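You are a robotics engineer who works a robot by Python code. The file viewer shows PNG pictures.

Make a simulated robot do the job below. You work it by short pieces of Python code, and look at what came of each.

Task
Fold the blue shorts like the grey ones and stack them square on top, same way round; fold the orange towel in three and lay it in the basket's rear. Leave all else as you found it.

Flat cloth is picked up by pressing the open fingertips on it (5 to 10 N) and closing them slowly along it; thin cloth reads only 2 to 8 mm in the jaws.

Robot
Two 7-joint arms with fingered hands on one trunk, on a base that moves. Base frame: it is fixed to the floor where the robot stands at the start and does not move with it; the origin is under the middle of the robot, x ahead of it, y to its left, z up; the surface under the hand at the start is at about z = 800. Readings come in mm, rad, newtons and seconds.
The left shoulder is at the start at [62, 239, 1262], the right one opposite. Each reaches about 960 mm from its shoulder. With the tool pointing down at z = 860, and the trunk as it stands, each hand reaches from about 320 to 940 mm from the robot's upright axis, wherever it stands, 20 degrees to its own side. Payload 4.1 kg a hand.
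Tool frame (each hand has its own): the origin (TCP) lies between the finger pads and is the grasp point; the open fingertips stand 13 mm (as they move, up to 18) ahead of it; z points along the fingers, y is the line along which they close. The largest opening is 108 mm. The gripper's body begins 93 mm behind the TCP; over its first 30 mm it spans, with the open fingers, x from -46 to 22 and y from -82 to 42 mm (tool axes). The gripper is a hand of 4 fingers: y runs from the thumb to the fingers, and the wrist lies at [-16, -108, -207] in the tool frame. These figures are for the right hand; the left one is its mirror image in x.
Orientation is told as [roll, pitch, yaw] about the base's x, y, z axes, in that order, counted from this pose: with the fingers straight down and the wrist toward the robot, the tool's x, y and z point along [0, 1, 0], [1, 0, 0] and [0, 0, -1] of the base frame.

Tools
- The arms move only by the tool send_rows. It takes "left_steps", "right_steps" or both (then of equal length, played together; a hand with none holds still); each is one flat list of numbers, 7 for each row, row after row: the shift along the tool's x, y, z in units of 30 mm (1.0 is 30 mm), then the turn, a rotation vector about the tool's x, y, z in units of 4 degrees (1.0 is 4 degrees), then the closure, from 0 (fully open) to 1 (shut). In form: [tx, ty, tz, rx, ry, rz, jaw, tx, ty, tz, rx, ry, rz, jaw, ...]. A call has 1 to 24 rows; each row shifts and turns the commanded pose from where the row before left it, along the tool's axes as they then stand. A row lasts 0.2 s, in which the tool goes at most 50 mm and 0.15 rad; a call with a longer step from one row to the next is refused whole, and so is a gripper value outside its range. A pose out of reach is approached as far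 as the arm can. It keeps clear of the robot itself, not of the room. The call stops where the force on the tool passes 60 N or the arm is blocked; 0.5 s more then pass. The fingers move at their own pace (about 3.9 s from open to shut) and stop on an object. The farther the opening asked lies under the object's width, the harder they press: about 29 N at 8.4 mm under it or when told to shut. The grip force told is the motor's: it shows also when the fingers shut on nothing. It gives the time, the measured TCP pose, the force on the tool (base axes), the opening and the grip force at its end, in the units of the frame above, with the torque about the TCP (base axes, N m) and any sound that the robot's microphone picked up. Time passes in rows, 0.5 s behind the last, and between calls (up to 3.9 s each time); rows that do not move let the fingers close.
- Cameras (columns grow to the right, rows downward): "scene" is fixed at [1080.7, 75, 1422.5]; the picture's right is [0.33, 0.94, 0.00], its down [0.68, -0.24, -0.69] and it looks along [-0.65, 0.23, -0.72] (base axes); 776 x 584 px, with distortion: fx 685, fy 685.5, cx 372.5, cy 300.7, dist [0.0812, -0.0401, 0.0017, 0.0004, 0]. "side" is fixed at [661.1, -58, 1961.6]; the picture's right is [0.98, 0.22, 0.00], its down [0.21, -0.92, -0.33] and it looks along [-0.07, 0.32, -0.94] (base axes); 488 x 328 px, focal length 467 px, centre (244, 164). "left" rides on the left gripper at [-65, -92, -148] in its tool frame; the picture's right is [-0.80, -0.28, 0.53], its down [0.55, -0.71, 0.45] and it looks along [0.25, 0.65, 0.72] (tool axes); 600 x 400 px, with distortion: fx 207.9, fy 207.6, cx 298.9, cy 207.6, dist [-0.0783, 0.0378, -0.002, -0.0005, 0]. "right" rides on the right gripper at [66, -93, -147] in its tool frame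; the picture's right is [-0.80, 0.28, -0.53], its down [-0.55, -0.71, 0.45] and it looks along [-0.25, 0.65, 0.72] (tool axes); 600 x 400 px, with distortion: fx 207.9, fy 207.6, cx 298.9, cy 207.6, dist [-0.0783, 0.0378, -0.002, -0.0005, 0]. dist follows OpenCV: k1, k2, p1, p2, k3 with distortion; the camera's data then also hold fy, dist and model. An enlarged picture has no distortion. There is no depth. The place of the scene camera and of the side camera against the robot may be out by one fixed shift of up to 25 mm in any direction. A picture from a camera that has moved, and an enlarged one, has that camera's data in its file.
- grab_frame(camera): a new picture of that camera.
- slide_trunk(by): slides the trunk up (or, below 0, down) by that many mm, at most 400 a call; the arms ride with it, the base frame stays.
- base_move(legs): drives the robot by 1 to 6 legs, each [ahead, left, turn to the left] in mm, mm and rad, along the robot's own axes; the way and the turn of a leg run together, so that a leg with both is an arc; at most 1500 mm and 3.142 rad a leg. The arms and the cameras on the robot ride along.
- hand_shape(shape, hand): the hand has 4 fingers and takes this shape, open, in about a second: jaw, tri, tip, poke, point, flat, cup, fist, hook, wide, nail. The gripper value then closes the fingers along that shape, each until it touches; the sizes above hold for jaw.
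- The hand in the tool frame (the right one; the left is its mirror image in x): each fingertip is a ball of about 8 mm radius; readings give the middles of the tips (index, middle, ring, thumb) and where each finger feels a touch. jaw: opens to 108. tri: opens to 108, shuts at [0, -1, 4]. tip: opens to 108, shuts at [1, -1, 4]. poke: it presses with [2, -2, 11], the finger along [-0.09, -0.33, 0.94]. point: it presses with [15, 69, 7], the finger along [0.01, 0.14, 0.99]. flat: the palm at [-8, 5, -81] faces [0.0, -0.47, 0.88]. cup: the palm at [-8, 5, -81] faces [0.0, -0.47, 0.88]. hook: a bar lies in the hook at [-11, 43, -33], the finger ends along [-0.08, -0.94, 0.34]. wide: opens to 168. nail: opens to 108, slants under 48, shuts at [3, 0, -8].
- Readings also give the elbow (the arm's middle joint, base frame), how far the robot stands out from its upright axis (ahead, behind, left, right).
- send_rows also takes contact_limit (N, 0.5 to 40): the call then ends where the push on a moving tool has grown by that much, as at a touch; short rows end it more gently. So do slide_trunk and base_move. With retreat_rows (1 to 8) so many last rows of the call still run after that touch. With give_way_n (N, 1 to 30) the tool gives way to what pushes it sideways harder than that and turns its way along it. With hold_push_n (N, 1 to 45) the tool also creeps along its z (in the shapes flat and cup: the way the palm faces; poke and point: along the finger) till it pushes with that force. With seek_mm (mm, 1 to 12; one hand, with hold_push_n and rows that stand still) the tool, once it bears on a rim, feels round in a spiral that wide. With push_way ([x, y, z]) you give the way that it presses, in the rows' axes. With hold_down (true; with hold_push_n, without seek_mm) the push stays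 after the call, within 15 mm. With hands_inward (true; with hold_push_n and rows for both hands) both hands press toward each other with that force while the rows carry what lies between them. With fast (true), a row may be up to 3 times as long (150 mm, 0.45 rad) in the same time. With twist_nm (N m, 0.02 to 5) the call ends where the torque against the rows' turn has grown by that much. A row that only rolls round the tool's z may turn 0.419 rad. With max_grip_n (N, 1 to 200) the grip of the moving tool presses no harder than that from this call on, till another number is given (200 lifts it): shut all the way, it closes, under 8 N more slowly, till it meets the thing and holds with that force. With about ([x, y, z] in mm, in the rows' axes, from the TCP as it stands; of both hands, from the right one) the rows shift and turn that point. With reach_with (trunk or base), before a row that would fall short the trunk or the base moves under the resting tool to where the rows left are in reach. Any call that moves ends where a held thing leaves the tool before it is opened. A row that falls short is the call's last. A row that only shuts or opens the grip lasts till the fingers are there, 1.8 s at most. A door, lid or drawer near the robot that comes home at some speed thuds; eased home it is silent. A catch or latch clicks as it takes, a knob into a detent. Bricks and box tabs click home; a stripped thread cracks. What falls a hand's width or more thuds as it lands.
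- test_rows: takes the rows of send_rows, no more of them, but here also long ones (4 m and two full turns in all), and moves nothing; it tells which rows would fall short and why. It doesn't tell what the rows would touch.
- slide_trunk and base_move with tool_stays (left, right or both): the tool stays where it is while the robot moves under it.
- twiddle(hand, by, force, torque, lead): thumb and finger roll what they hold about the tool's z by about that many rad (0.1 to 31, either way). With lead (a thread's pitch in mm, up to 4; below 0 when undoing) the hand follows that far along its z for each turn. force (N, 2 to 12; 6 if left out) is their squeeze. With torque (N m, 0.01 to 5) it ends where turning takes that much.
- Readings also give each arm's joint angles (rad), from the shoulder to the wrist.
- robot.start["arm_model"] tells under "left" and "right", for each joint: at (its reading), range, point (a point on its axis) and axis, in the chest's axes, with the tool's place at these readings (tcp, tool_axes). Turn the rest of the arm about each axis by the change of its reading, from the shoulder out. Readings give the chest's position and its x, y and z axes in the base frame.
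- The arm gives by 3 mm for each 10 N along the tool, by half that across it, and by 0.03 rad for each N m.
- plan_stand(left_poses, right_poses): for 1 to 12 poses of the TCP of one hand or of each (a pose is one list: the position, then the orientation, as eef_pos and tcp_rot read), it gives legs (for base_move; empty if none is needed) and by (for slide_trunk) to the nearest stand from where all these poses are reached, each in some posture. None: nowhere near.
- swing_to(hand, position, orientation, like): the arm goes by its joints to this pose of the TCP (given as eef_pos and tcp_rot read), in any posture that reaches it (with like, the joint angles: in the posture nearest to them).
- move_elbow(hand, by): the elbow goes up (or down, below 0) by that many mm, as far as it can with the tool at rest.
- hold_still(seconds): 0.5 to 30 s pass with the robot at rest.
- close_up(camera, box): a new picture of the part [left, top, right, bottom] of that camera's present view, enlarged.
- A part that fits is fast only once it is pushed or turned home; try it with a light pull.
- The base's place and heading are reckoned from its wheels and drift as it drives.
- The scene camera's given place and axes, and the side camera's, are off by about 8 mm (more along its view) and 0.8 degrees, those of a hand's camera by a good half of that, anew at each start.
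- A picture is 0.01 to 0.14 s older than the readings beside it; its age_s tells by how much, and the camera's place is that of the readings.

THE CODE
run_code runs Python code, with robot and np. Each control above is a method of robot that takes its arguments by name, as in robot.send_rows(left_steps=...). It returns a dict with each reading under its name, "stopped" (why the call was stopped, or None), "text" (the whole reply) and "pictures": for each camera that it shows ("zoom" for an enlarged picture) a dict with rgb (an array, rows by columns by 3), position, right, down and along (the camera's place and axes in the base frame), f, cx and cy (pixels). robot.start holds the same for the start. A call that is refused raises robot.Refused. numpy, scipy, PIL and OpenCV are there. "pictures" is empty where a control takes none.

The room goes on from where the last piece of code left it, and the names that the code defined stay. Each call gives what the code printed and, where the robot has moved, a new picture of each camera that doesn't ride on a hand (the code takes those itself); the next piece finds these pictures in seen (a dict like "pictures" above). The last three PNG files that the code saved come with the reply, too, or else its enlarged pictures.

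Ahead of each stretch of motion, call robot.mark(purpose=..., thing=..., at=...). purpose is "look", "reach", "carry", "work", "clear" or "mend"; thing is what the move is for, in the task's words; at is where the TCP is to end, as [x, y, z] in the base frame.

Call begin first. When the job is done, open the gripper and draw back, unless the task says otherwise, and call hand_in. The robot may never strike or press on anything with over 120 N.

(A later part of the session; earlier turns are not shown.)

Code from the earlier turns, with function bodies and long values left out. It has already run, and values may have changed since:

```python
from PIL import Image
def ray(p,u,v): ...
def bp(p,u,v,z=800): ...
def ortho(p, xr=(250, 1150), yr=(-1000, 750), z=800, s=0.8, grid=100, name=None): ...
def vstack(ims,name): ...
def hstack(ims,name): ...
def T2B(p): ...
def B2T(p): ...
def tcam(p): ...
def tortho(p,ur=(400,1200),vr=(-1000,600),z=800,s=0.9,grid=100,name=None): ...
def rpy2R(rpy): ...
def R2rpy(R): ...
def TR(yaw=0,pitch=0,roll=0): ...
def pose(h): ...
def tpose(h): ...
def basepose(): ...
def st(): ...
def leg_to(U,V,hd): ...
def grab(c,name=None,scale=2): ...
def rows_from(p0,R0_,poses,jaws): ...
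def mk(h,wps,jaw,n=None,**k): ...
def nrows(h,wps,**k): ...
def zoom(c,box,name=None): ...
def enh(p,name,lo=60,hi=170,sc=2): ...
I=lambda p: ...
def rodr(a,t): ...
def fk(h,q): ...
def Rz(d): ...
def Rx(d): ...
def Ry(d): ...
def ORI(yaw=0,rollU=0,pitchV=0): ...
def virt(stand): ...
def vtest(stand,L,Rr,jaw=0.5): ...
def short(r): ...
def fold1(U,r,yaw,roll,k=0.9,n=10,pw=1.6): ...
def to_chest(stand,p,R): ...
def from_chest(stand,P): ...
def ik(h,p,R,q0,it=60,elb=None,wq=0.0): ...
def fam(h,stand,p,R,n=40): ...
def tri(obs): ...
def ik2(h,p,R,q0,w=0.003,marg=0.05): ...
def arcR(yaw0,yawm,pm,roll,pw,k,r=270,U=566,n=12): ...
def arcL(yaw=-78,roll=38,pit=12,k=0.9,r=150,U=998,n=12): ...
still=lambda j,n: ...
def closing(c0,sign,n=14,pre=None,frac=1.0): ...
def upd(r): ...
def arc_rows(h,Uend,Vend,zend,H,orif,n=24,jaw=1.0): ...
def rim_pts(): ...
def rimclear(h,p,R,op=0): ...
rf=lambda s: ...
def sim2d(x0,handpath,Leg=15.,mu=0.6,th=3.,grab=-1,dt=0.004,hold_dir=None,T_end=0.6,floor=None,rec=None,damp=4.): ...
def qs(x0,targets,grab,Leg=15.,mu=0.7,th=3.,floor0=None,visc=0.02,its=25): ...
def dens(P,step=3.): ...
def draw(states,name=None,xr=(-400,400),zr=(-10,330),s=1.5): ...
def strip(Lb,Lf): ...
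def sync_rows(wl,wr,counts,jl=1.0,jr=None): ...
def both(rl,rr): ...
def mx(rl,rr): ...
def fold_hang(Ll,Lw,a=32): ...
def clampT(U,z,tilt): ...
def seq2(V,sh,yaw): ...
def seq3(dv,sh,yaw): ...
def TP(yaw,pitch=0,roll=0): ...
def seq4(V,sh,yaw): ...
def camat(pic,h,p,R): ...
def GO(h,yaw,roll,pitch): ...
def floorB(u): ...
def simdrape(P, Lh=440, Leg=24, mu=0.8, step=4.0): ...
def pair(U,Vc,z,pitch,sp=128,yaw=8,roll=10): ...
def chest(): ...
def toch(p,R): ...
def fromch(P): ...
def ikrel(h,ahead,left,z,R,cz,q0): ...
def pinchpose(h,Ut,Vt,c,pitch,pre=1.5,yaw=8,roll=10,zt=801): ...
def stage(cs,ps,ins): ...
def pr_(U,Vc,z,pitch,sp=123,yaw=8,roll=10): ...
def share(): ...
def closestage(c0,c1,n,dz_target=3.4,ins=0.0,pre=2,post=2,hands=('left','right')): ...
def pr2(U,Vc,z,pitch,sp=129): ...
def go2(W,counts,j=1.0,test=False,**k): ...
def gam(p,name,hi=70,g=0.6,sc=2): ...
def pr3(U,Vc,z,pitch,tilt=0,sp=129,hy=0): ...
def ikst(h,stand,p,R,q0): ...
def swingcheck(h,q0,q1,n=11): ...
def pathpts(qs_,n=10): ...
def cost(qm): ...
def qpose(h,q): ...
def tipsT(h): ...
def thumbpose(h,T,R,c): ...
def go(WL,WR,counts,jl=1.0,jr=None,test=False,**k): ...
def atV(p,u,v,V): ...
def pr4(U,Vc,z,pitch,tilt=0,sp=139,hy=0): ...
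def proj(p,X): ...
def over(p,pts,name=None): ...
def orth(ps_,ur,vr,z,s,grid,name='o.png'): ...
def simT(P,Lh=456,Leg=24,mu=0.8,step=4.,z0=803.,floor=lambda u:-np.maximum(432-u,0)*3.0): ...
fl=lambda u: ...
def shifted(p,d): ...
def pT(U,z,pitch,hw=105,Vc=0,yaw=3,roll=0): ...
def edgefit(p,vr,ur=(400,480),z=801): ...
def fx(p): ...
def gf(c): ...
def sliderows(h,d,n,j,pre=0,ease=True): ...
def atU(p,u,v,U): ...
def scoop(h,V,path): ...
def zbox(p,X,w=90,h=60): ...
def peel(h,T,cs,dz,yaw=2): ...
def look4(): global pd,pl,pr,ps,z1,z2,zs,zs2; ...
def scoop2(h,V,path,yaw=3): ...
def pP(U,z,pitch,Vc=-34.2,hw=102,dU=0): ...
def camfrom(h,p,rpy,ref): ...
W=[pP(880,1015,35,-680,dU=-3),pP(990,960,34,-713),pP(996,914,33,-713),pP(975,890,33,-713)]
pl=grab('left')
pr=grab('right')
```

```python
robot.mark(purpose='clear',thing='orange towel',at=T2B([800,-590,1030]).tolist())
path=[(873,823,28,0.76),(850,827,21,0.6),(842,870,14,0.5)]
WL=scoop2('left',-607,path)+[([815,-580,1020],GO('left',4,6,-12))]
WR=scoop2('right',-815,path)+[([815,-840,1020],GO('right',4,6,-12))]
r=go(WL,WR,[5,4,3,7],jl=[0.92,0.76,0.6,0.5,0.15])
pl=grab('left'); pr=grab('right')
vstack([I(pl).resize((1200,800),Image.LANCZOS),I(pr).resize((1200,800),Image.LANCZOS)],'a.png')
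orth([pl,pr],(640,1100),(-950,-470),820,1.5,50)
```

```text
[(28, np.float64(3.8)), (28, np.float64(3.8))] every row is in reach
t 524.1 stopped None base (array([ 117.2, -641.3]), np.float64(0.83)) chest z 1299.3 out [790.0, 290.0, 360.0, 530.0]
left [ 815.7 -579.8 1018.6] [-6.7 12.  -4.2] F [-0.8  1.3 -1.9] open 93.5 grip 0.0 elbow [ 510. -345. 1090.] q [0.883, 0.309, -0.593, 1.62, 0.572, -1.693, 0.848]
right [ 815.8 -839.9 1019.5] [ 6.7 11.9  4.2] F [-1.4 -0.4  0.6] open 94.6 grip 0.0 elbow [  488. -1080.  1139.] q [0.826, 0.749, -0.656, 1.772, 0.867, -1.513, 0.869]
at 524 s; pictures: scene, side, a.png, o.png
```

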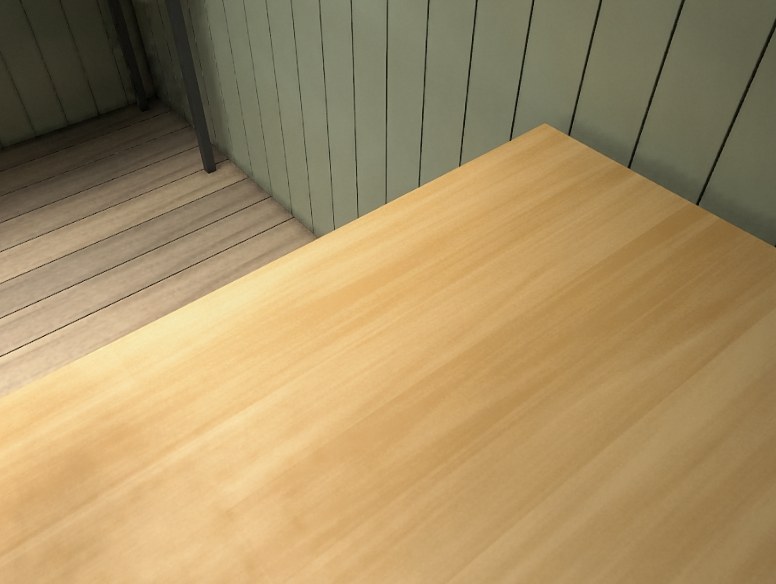

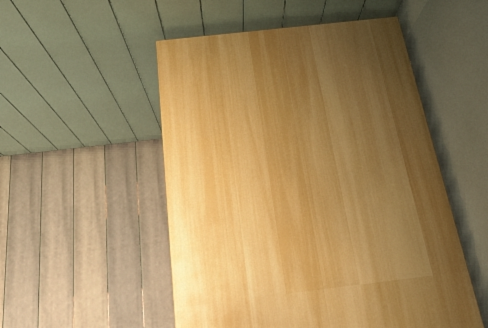

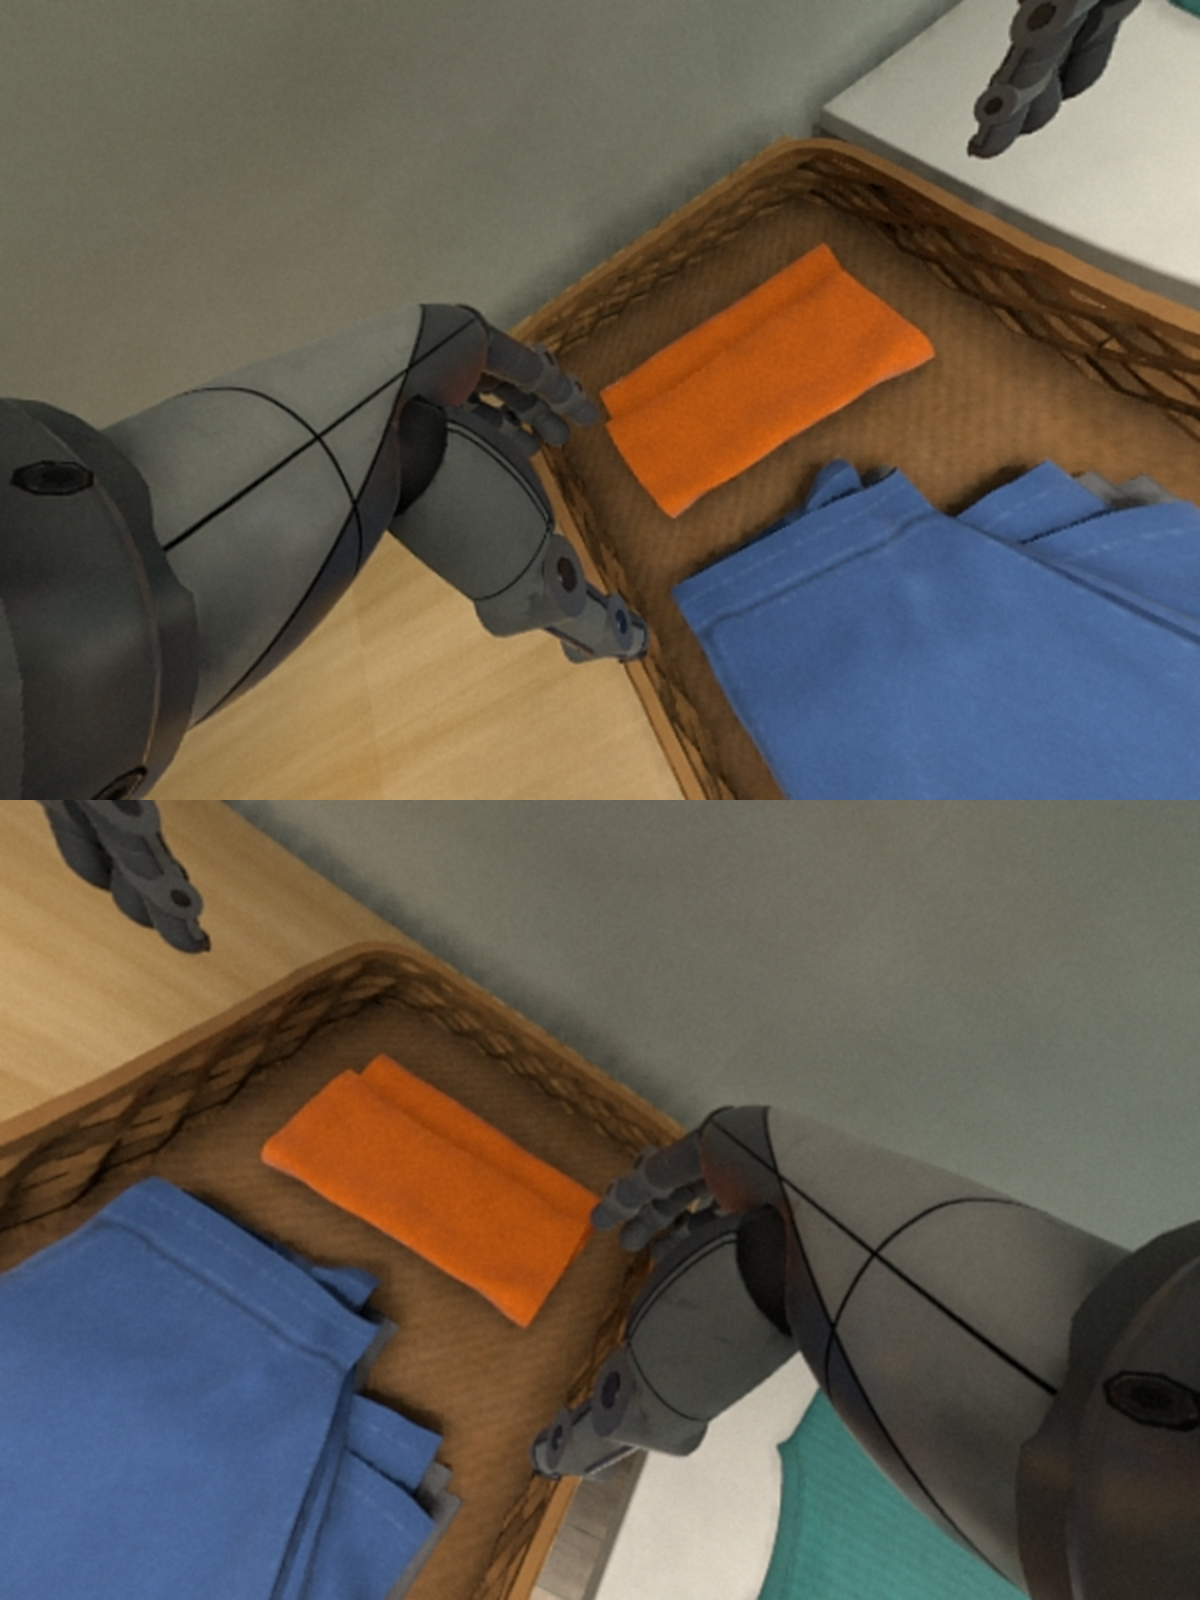

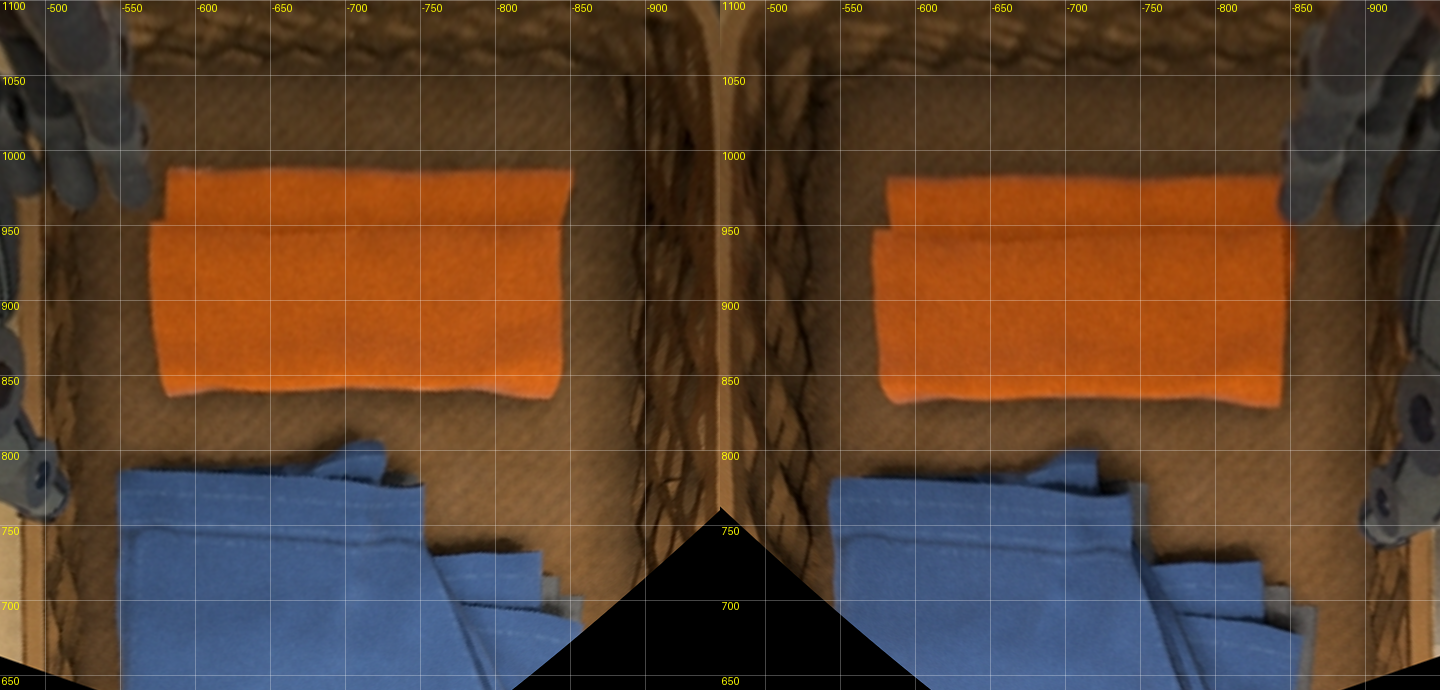

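```python
z1=zoom('left',zbox(pl,[950,-830,822],90,60)); z2=zoom('right',zbox(pr,[950,-590,822],90,60))
z3=zoom('left',zbox(pl,[950,-590,822],90,60)); z4=zoom('right',zbox(pr,[950,-830,822],90,60))
im=Image.new('RGB',(1200,792))
for k,z in enumerate((z1,z2,z3,z4)): im.paste(I(z),((k%2)*600,(k//2)*396))
im.save('a.png')
for pt in (7,0,-8):
    WL=[([925,-600,880],GO('left',2,0,3)),([934,-600,826],GO('left',2,0,5)),([922,-600,826],GO('left',2,0,8)),([966,-600,830],GO('left',2,0,pt)),([978,-600,850],GO('left',2,0,pt))]
    WR=[([927,-815,880],GO('right',2,0,3)),([936,-812,827],GO('right',2,0,5)),([924,-812,827],GO('right',2,0,8)),([968,-812,831],GO('right',2,0,pt)),([980,-812,850],GO('right',2,0,pt))]
    go(WL,WR,[5,3,2,3,2],jl=0.7,test=True)
    print(short(vtest((160,-641,0.8,1299),WL,WR)))
```

```text
[(46, np.float64(3.3)), (47, np.float64(3.3))] every row is in reach
every row is in reach
[(46, np.float64(3.3)), (47, np.float64(3.3))] left hand would fall short: row 13 (row 13: the arm is stretched; short by 6.0 mm and 0.017 rad; the last pose is in reach with the trunk moved by -50.0 mm; )
every row is in reach
[(46, np.float64(5.3)), (47, np.float64(5.3))] left hand would fall short: row 13 (row 13: the arm is stretched; short by 14.0 mm and 0.087 rad; the last pose is in reach with the trunk moved by -150.0 mm; ) | right hand would fall short: row 14 (row 14: the arm is stretched; short by 8.0 mm and 0.0 rad; the last pose is in reach with the trunk moved by -50.0 mm; )
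every row is in reach
at 524 s; pictures: scene, side, a.png
```

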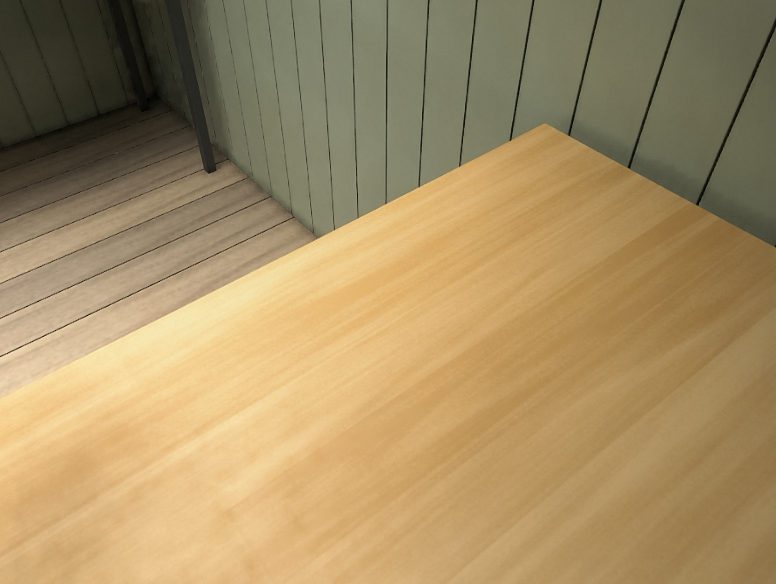

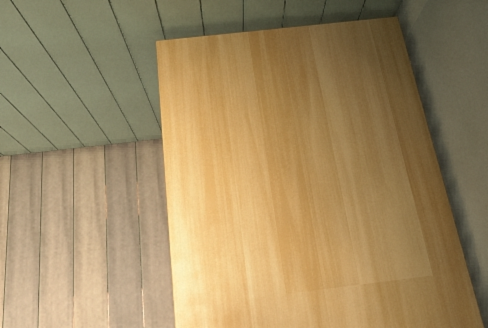

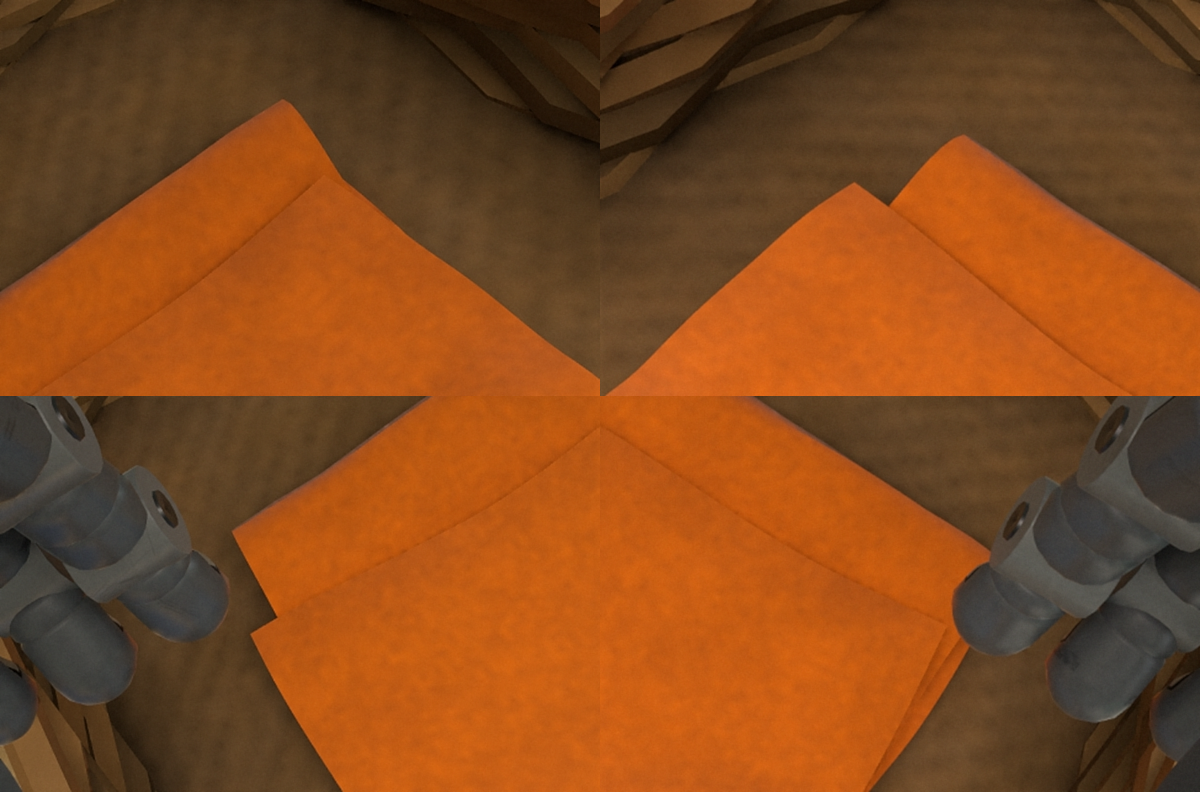

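```python
print('flap L',tri([(z3,251,239),(z2,254,183)]),'flap R',tri([(z1,326,173),(z4,345,228)]),'hump L',tri([(z3,233,137),(z2,363,136)]))
robot.mark(purpose='reach',thing='orange towel',at=T2B([922,-603,826]).tolist())
r=upd(robot.slide_trunk(by=-70)); st()
WL=[([915,-598,880],GO('left',3,2,0))]+peel('left',[910,-602,838],[0.70],2.5)
WR=[([917,-820,880],GO('right',3,2,0))]+peel('right',[912,-815,839],[0.70],2.5)
r=go(WL,WR,[6,5],jl=[0.15,0.45,0.70])
print(tipsT('left').round(),tipsT('right').round())
def look4h():
    global pl,pr,z1,z2,z3,z4
    pl=grab('left'); pr=grab('right')
    L=B2T(pose('left')[0]); Rr=B2T(pose('right')[0])
    z1=zoom('left',zbox(pl,Rr+[10,0,-12],180,120)); z2=zoom('right',zbox(pr,L+[10,0,-12],180,120))
    z3=zoom('left',zbox(pl,L+[15,-10,-10],120,80)); z4=zoom('right',zbox(pr,Rr+[15,10,-10],120,80))
    im=Image.new('RGB',(1200,792))
    for k,z in enumerate((z1,z2,z3,z4)): im.paste(I(z),((k%2)*600,(k//2)*396))
    im.save('a.png')
look4h()
orth([pl,pr],(800,1060),(-910,-510),823,1.7,50)
```

```text
flap L (array([ 951.8, -570. ,  813. ]), [1.7, 1.7]) flap R (array([ 956.6, -845.9,  813. ]), [1.5, 1.5]) hump L (array([ 984.3, -582. ,  817.3]), [1.6, 1.6])
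t 525.5 stopped None base (array([ 117.2, -641.3]), np.float64(0.83)) chest z 1228.5 out [790.0, 290.0, 360.0, 530.0]
left [ 815.7 -579.8  949.3] [-6.6 11.9 -4.2] F [ 0.3  0.6 -1.2] open 93.5 grip 0.0 elbow [ 512. -344. 1020.] q [0.885, 0.311, -0.593, 1.62, 0.574, -1.695, 0.85]
right [ 815.5 -839.8  950.2] [ 6.7 11.9  4.2] F [-1.1 -0.   0.9] open 94.6 grip 0.1 elbow [  489. -1082.  1073.] q [0.834, 0.761, -0.67, 1.775, 0.878, -1.504, 0.88]
[(27, np.float64(2.1)), (27, np.float64(2.2))] every row is in reach
t 528.2 stopped None base (array([ 117.2, -641.3]), np.float64(0.83)) chest z 1228.6 out [880.0, 290.0, 310.0, 450.0]
left [ 934.1 -604.5  842.2] [ 0.  -4.5 -2. ] F [-0.9  1.1 -0.5] open 35.1 grip 0.4 elbow [ 516. -407. 1019.] q [0.935, 0.166, -0.782, 1.051, 0.236, -1.096, 0.867]
right [ 936.5 -812.4  842.9] [-0.2 -4.5  2.4] F [-0.8 -0.5  1.1] open 35.0 grip 0.1 elbow [ 510. -996. 1030.] q [0.852, 0.513, -0.838, 1.279, 0.428, -1.042, 0.848]
[[ 957. -614.  840.]
 [ 958. -595.  840.]
 [ 960. -579.  844.]
 [ 908. -602.  837.]] [[ 960. -802.  841.]
 [ 961. -821.  840.]
 [ 962. -838.  844.]
 [ 910. -815.  838.]]
at 528 s; pictures: scene, side, a.png, o.png
```

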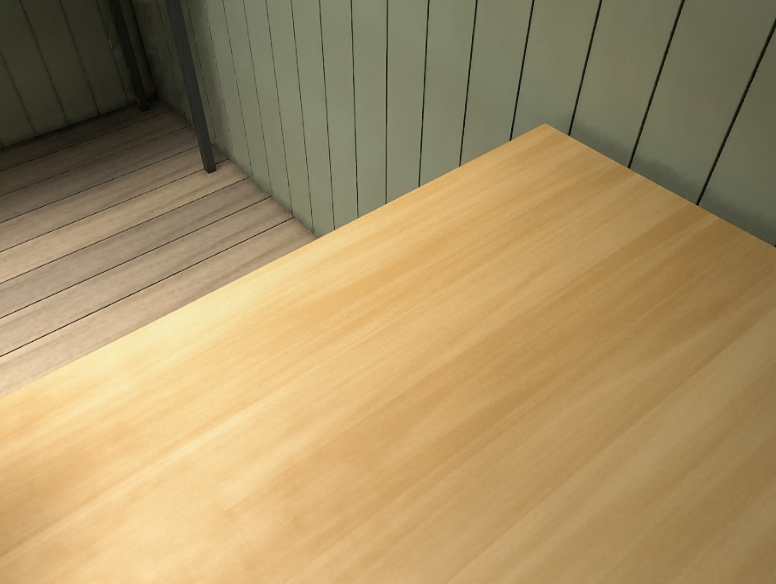

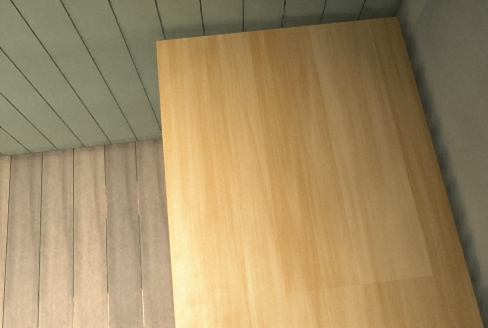

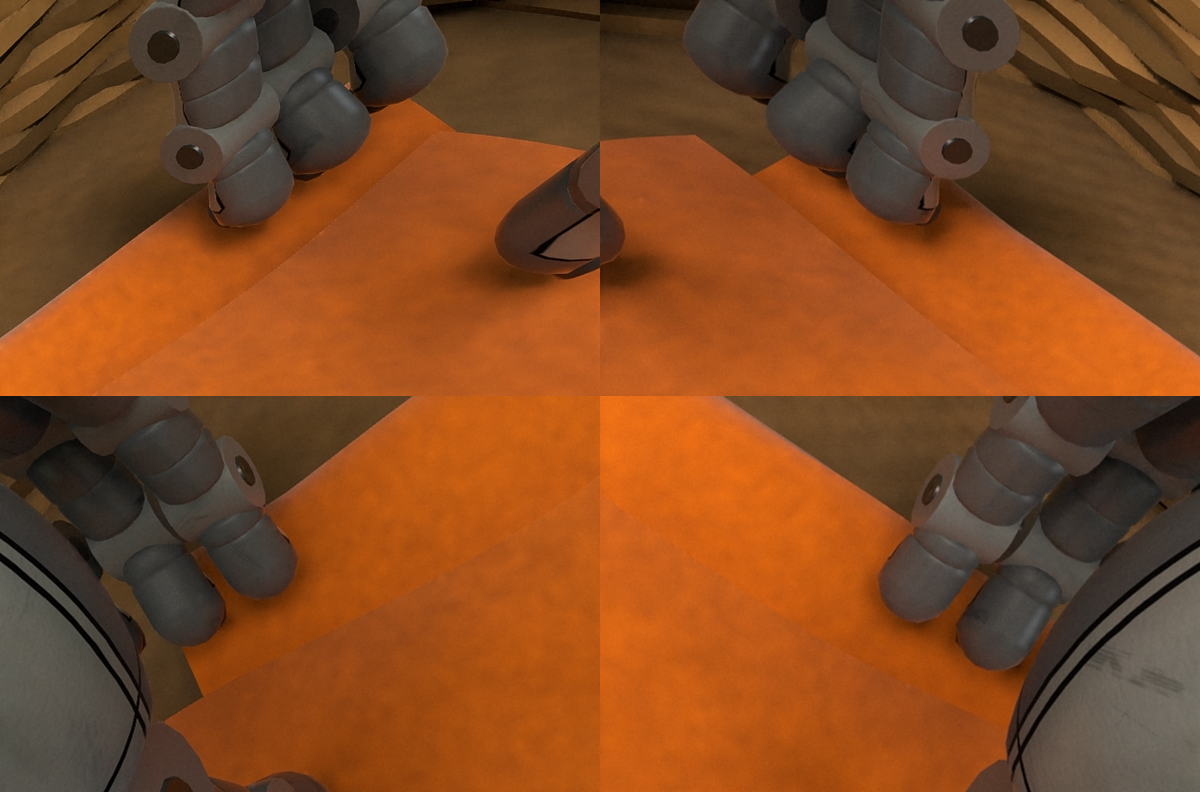

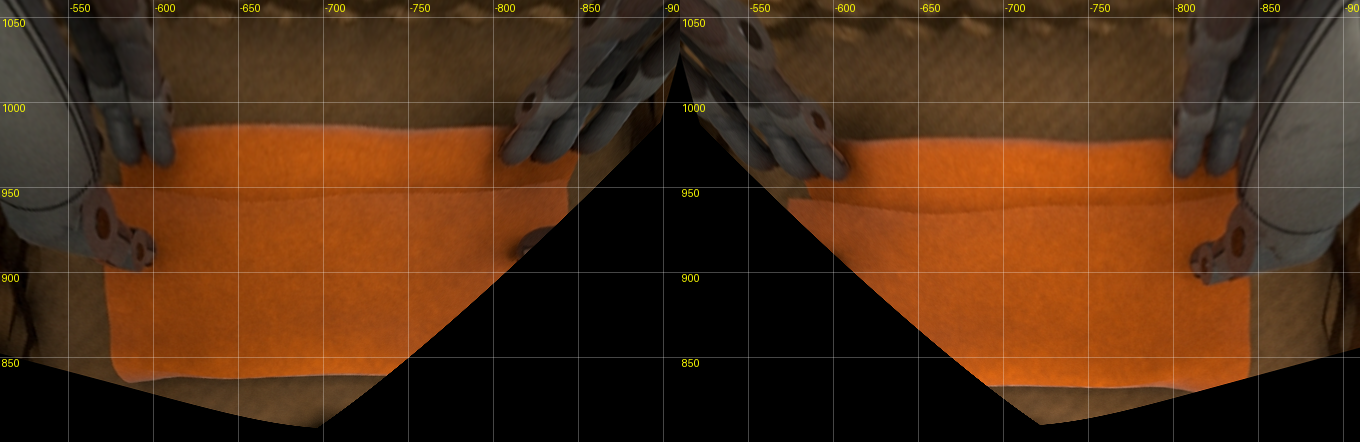

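```python
TLt=[909,-605,822.3]; TRt=[911,-814,823.8]
WL=peel('left',TLt,[0.70,0.70],2.5); WR=peel('right',TRt,[0.70,0.70],2.5)
r=go(WL,WR,[3,2],jl=0.70); share()
```

```text
[(8, np.float64(0.1)), (7, np.float64(0.1))] every row is in reach
t 529.7 stopped None base (array([ 117.2, -641.2]), np.float64(0.83)) chest z 1228.6 out [880.0, 290.0, 310.0, 440.0]
left [ 933.7 -606.4  829.3] [ 0.2 -4.4 -2.1] F [-0.4  4.6  4.6] open 33.1 grip 0.0 elbow [ 515. -413. 1017.] q [0.934, 0.148, -0.791, 1.007, 0.227, -1.063, 0.869]
right [ 935.4 -811.6  830.5] [-0.2 -4.5  2. ] F [ 2.  -1.   4.9] open 33.5 grip 0.0 elbow [ 507. -992. 1024.] q [0.841, 0.497, -0.84, 1.251, 0.408, -1.021, 0.857]
left F [-0.4  4.6  4.6] T [-0.2   0.15 -0.06] cop U -32 tips [[958.0, -615.3, 826.9], [957.5, -597.0, 827.1], [959.8, -581.0, 830.7], [910.3, -603.4, 824.8]] touch [False, False, False, False]
right F [ 2.  -1.   4.9] T [0.03 0.05 0.19] cop U -16 tips [[958.9, -801.6, 828.3], [959.4, -820.3, 827.8], [960.6, -837.9, 831.5], [913.0, -813.5, 826.0]] touch [False, False, False, False]
at 530 s; pictures: scene, side
```

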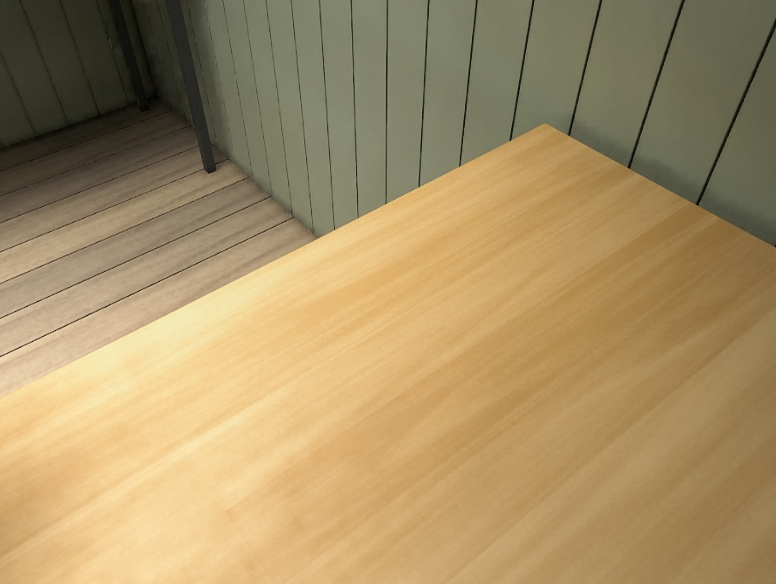

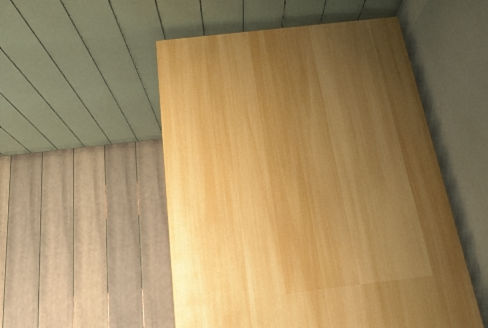

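```python
TLt=[909.5,-604,825.8]; TRt=[911.5,-814,826.8]
WL=peel('left',TLt,[0.82,0.92,0.92],2.5); WR=peel('right',TRt,[0.82,0.92,0.92],2.5)
r=go(WL,WR,[3,3,2],jl=[0.70,0.82,0.94,1.0],max_grip_n=10); share()
look4h()
orth([pl,pr],(800,1060),(-910,-510),820,1.7,50)
```

```text
[(3, np.float64(0.9)), (2, np.float64(0.9))] every row is in reach
t 532.1 stopped None base (array([ 117.2, -641.3]), np.float64(0.83)) chest z 1229.2 out [860.0, 290.0, 320.0, 460.0]
left [ 920.4 -605.1  828.7] [ 0.5 -8.4 -2.3] F [-0.9  0.1  1. ] open 12.1 grip 10.5 elbow [ 500. -394.  999.] q [0.864, 0.183, -0.82, 1.127, 0.131, -1.063, 0.939]
right [ 922.4 -813.7  830.2] [-0.2 -8.2  2. ] F [ 1.7 -1.3  3.2] open 12.9 grip 9.8 elbow [  489. -1006.  1009.] q [0.775, 0.52, -0.829, 1.344, 0.305, -1.005, 0.915]
left F [-0.9  0.1  1. ] T [-0.16 -0.06  0.02] cop U 67 tips [[932.7, -613.7, 827.3], [934.4, -596.4, 827.5], [930.0, -578.0, 829.9], [913.8, -606.2, 826.7]] touch [False, False, False, False]
right F [ 1.7 -1.3  3.2] T [0.05 0.09 0.06] cop U -35 tips [[934.2, -805.6, 828.6], [935.6, -822.8, 828.7], [931.5, -840.7, 831.0], [915.3, -812.7, 828.2]] touch [False, False, False, False]
at 532 s; pictures: scene, side, a.png, o.png
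```

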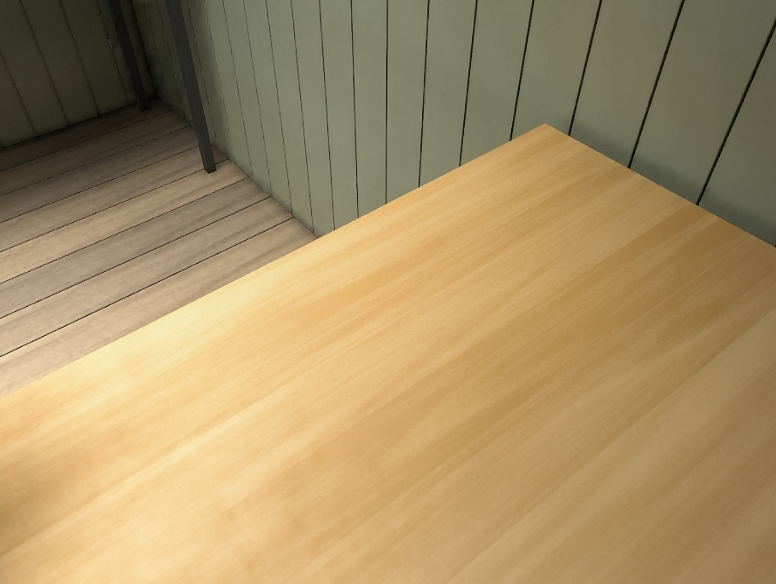

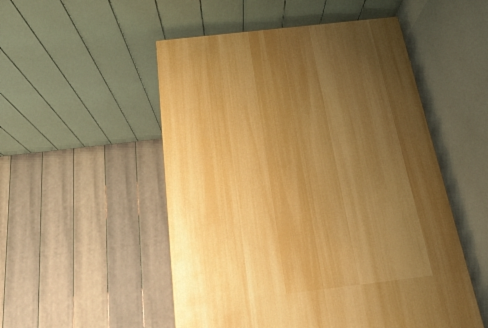

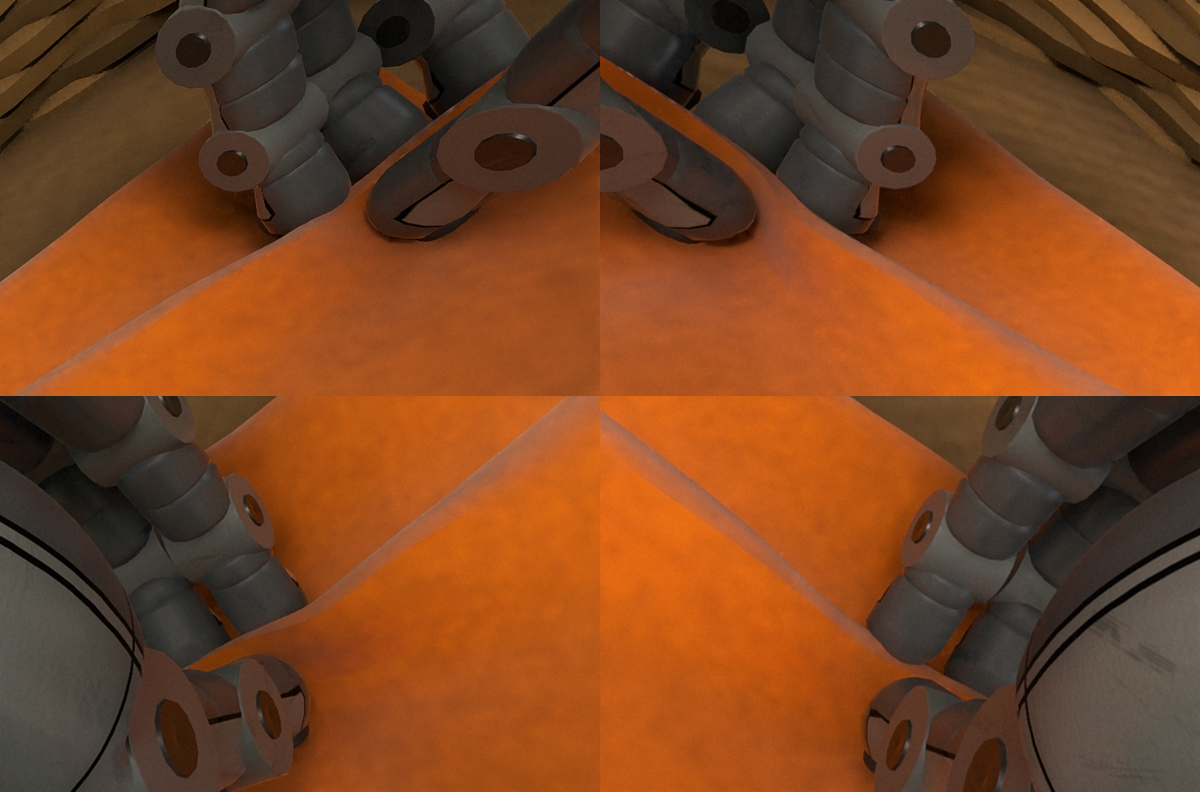

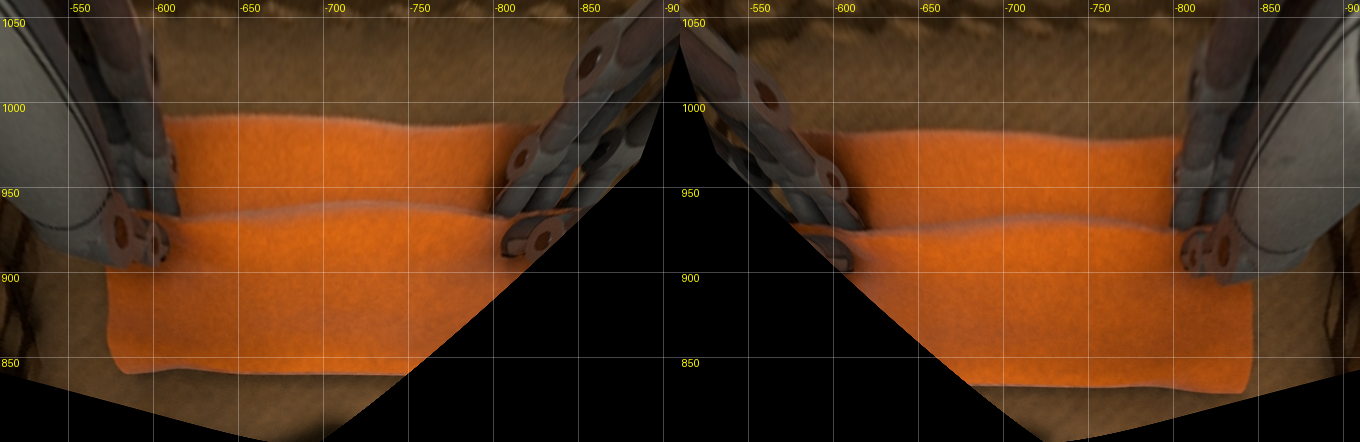

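```python
robot.mark(purpose='work',thing='orange towel',at=T2B([962,-605,833]).tolist())
WL=[([922,-605,832],GO('left',2,0,8)),([946,-605,832.5],GO('left',2,0,6))]
WR=[([924,-814,833.5],GO('right',2,0,8)),([949,-814,834],GO('right',2,0,6))]
r=go(WL,WR,[1,6]); share()
look4h()
orth([pl,pr],(800,1060),(-910,-510),820,1.7,50)
```

```text
[(6, np.float64(0.6)), (6, np.float64(0.3))] every row is in reach
t 534.8 stopped None base (array([ 117.2, -641.3]), np.float64(0.83)) chest z 1229.2 out [880.0, 290.0, 310.0, 440.0]
left [ 946.1 -604.8  831.6] [-0.  -6.1 -1.7] F [-2.9  2.5  0.6] open 3.9 grip 10.0 elbow [ 519. -415. 1023.] q [0.949, 0.148, -0.805, 0.963, 0.216, -1.012, 0.894]
right [ 948.7 -814.5  834.6] [-0.2 -6.3  2.1] F [-0.5  0.3  2.7] open 8.7 grip 10.2 elbow [ 512. -989. 1029.] q [0.857, 0.496, -0.852, 1.211, 0.4, -0.974, 0.862]
left F [-2.9  2.5  0.6] T [-0.42 -0.14 -0.19] cop U 290 tips [[956.5, -614.7, 828.1], [956.1, -595.6, 828.2], [951.0, -577.4, 831.6], [939.2, -605.5, 829.4]] touch [False, False, False, False]
right F [-0.5  0.3  2.7] T [-0.06  0.21  0.03] cop U -74 tips [[958.7, -806.4, 831.9], [960.5, -823.7, 831.8], [956.9, -840.6, 835.1], [942.2, -814.1, 833.0]] touch [False, False, False, False]
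at 535 s; pictures: scene, side, a.png, o.png
```

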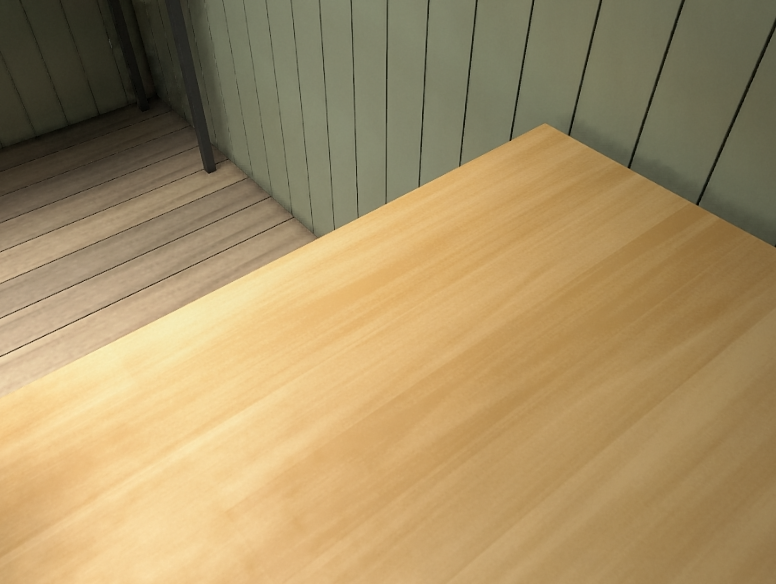

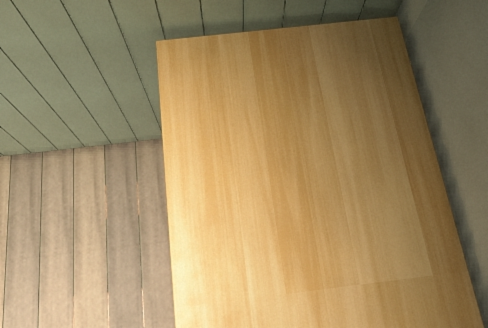

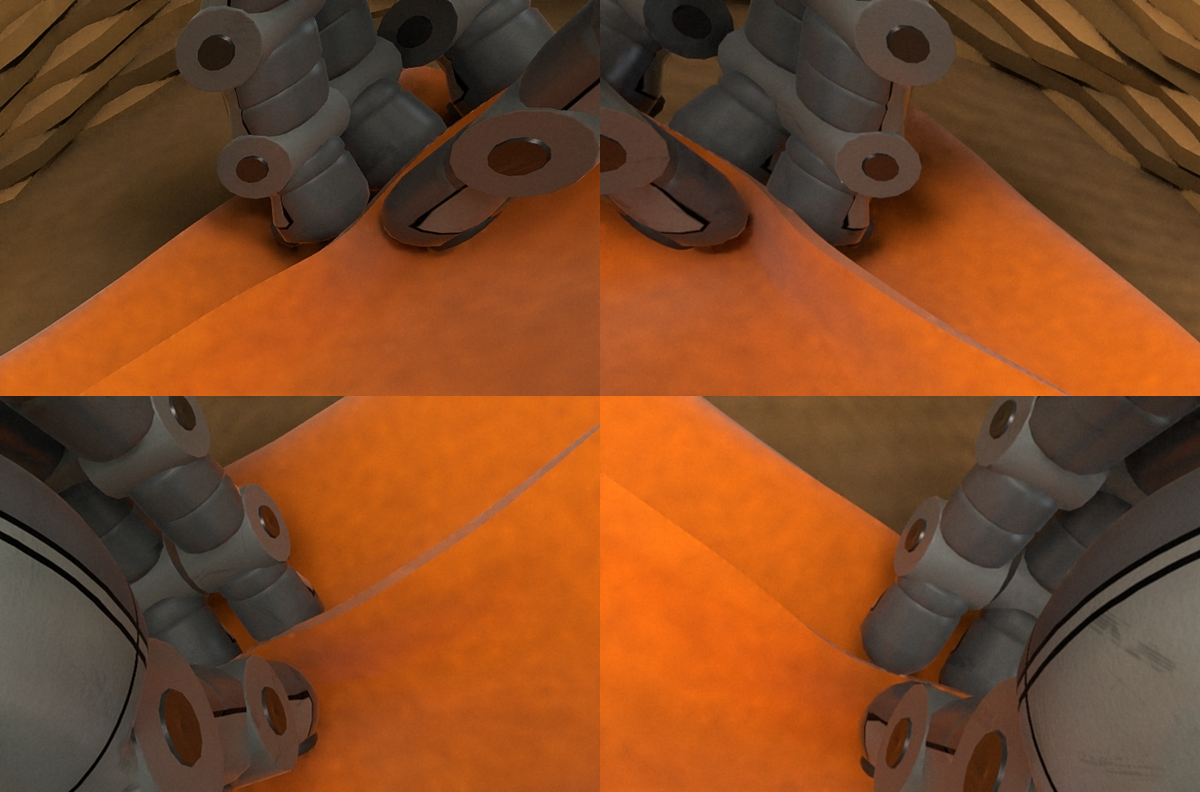

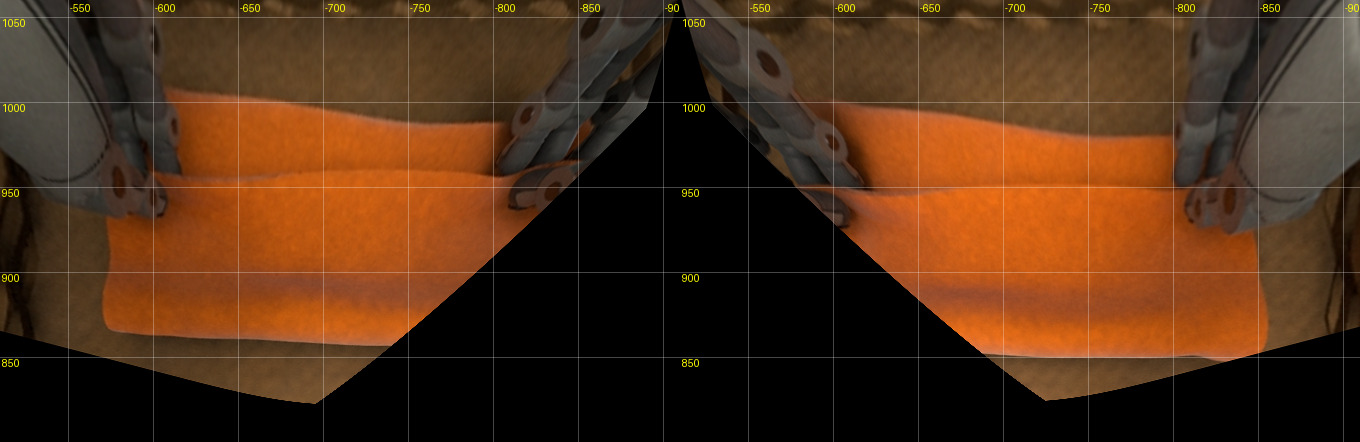

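```python
WL=[([949,-605,841],GO('left',2,0,3)),([974,-605,843],GO('left',2,0,-4))]
WR=[([950,-814,843],GO('right',2,0,3)),([964,-814,844],GO('right',2,0,-4))]
r=go(WL,WR,[2,6]); share()
look4h()
orth([pl,pr],(800,1060),(-910,-510),820,1.7,50)
```

```text
[(6, np.float64(1.5)), (5, np.float64(1.7))] every row is in reach
t 537.2 stopped None base (array([ 117.2, -641.3]), np.float64(0.83)) chest z 1229.3 out [920.0, 290.0, 320.0, 400.0]
left [ 979.  -605.8  841.1] [ 0.  4. -2.] F [-0.5  0.4 -0.7] open 3.6 grip 9.9 elbow [ 552. -512. 1125.] q [1.286, -0.019, -0.901, 0.297, 0.709, -0.85, 0.606]
right [ 965.2 -814.   842.8] [0.  4.3 1.9] F [-0.8 -1.   0.9] open 4.5 grip 10.0 elbow [ 546. -951. 1070.] q [1.011, 0.433, -0.853, 0.981, 0.661, -1.059, 0.681]
left F [-0.5  0.4 -0.7] T [-0.01  0.    0.18] cop U 23 tips [[988.2, -615.5, 836.2], [987.9, -596.8, 837.1], [984.0, -578.3, 840.4], [970.5, -606.1, 839.5]] touch [False, False, False, False]
right F [-0.8 -1.   0.9] T [-0.03 -0.12  0.08] cop U 139 tips [[973.6, -805.0, 838.0], [974.8, -823.5, 838.3], [970.7, -840.8, 841.7], [958.3, -812.2, 840.6]] touch [False, False, False, False]
at 538 s; pictures: scene, side, a.png, o.png
```

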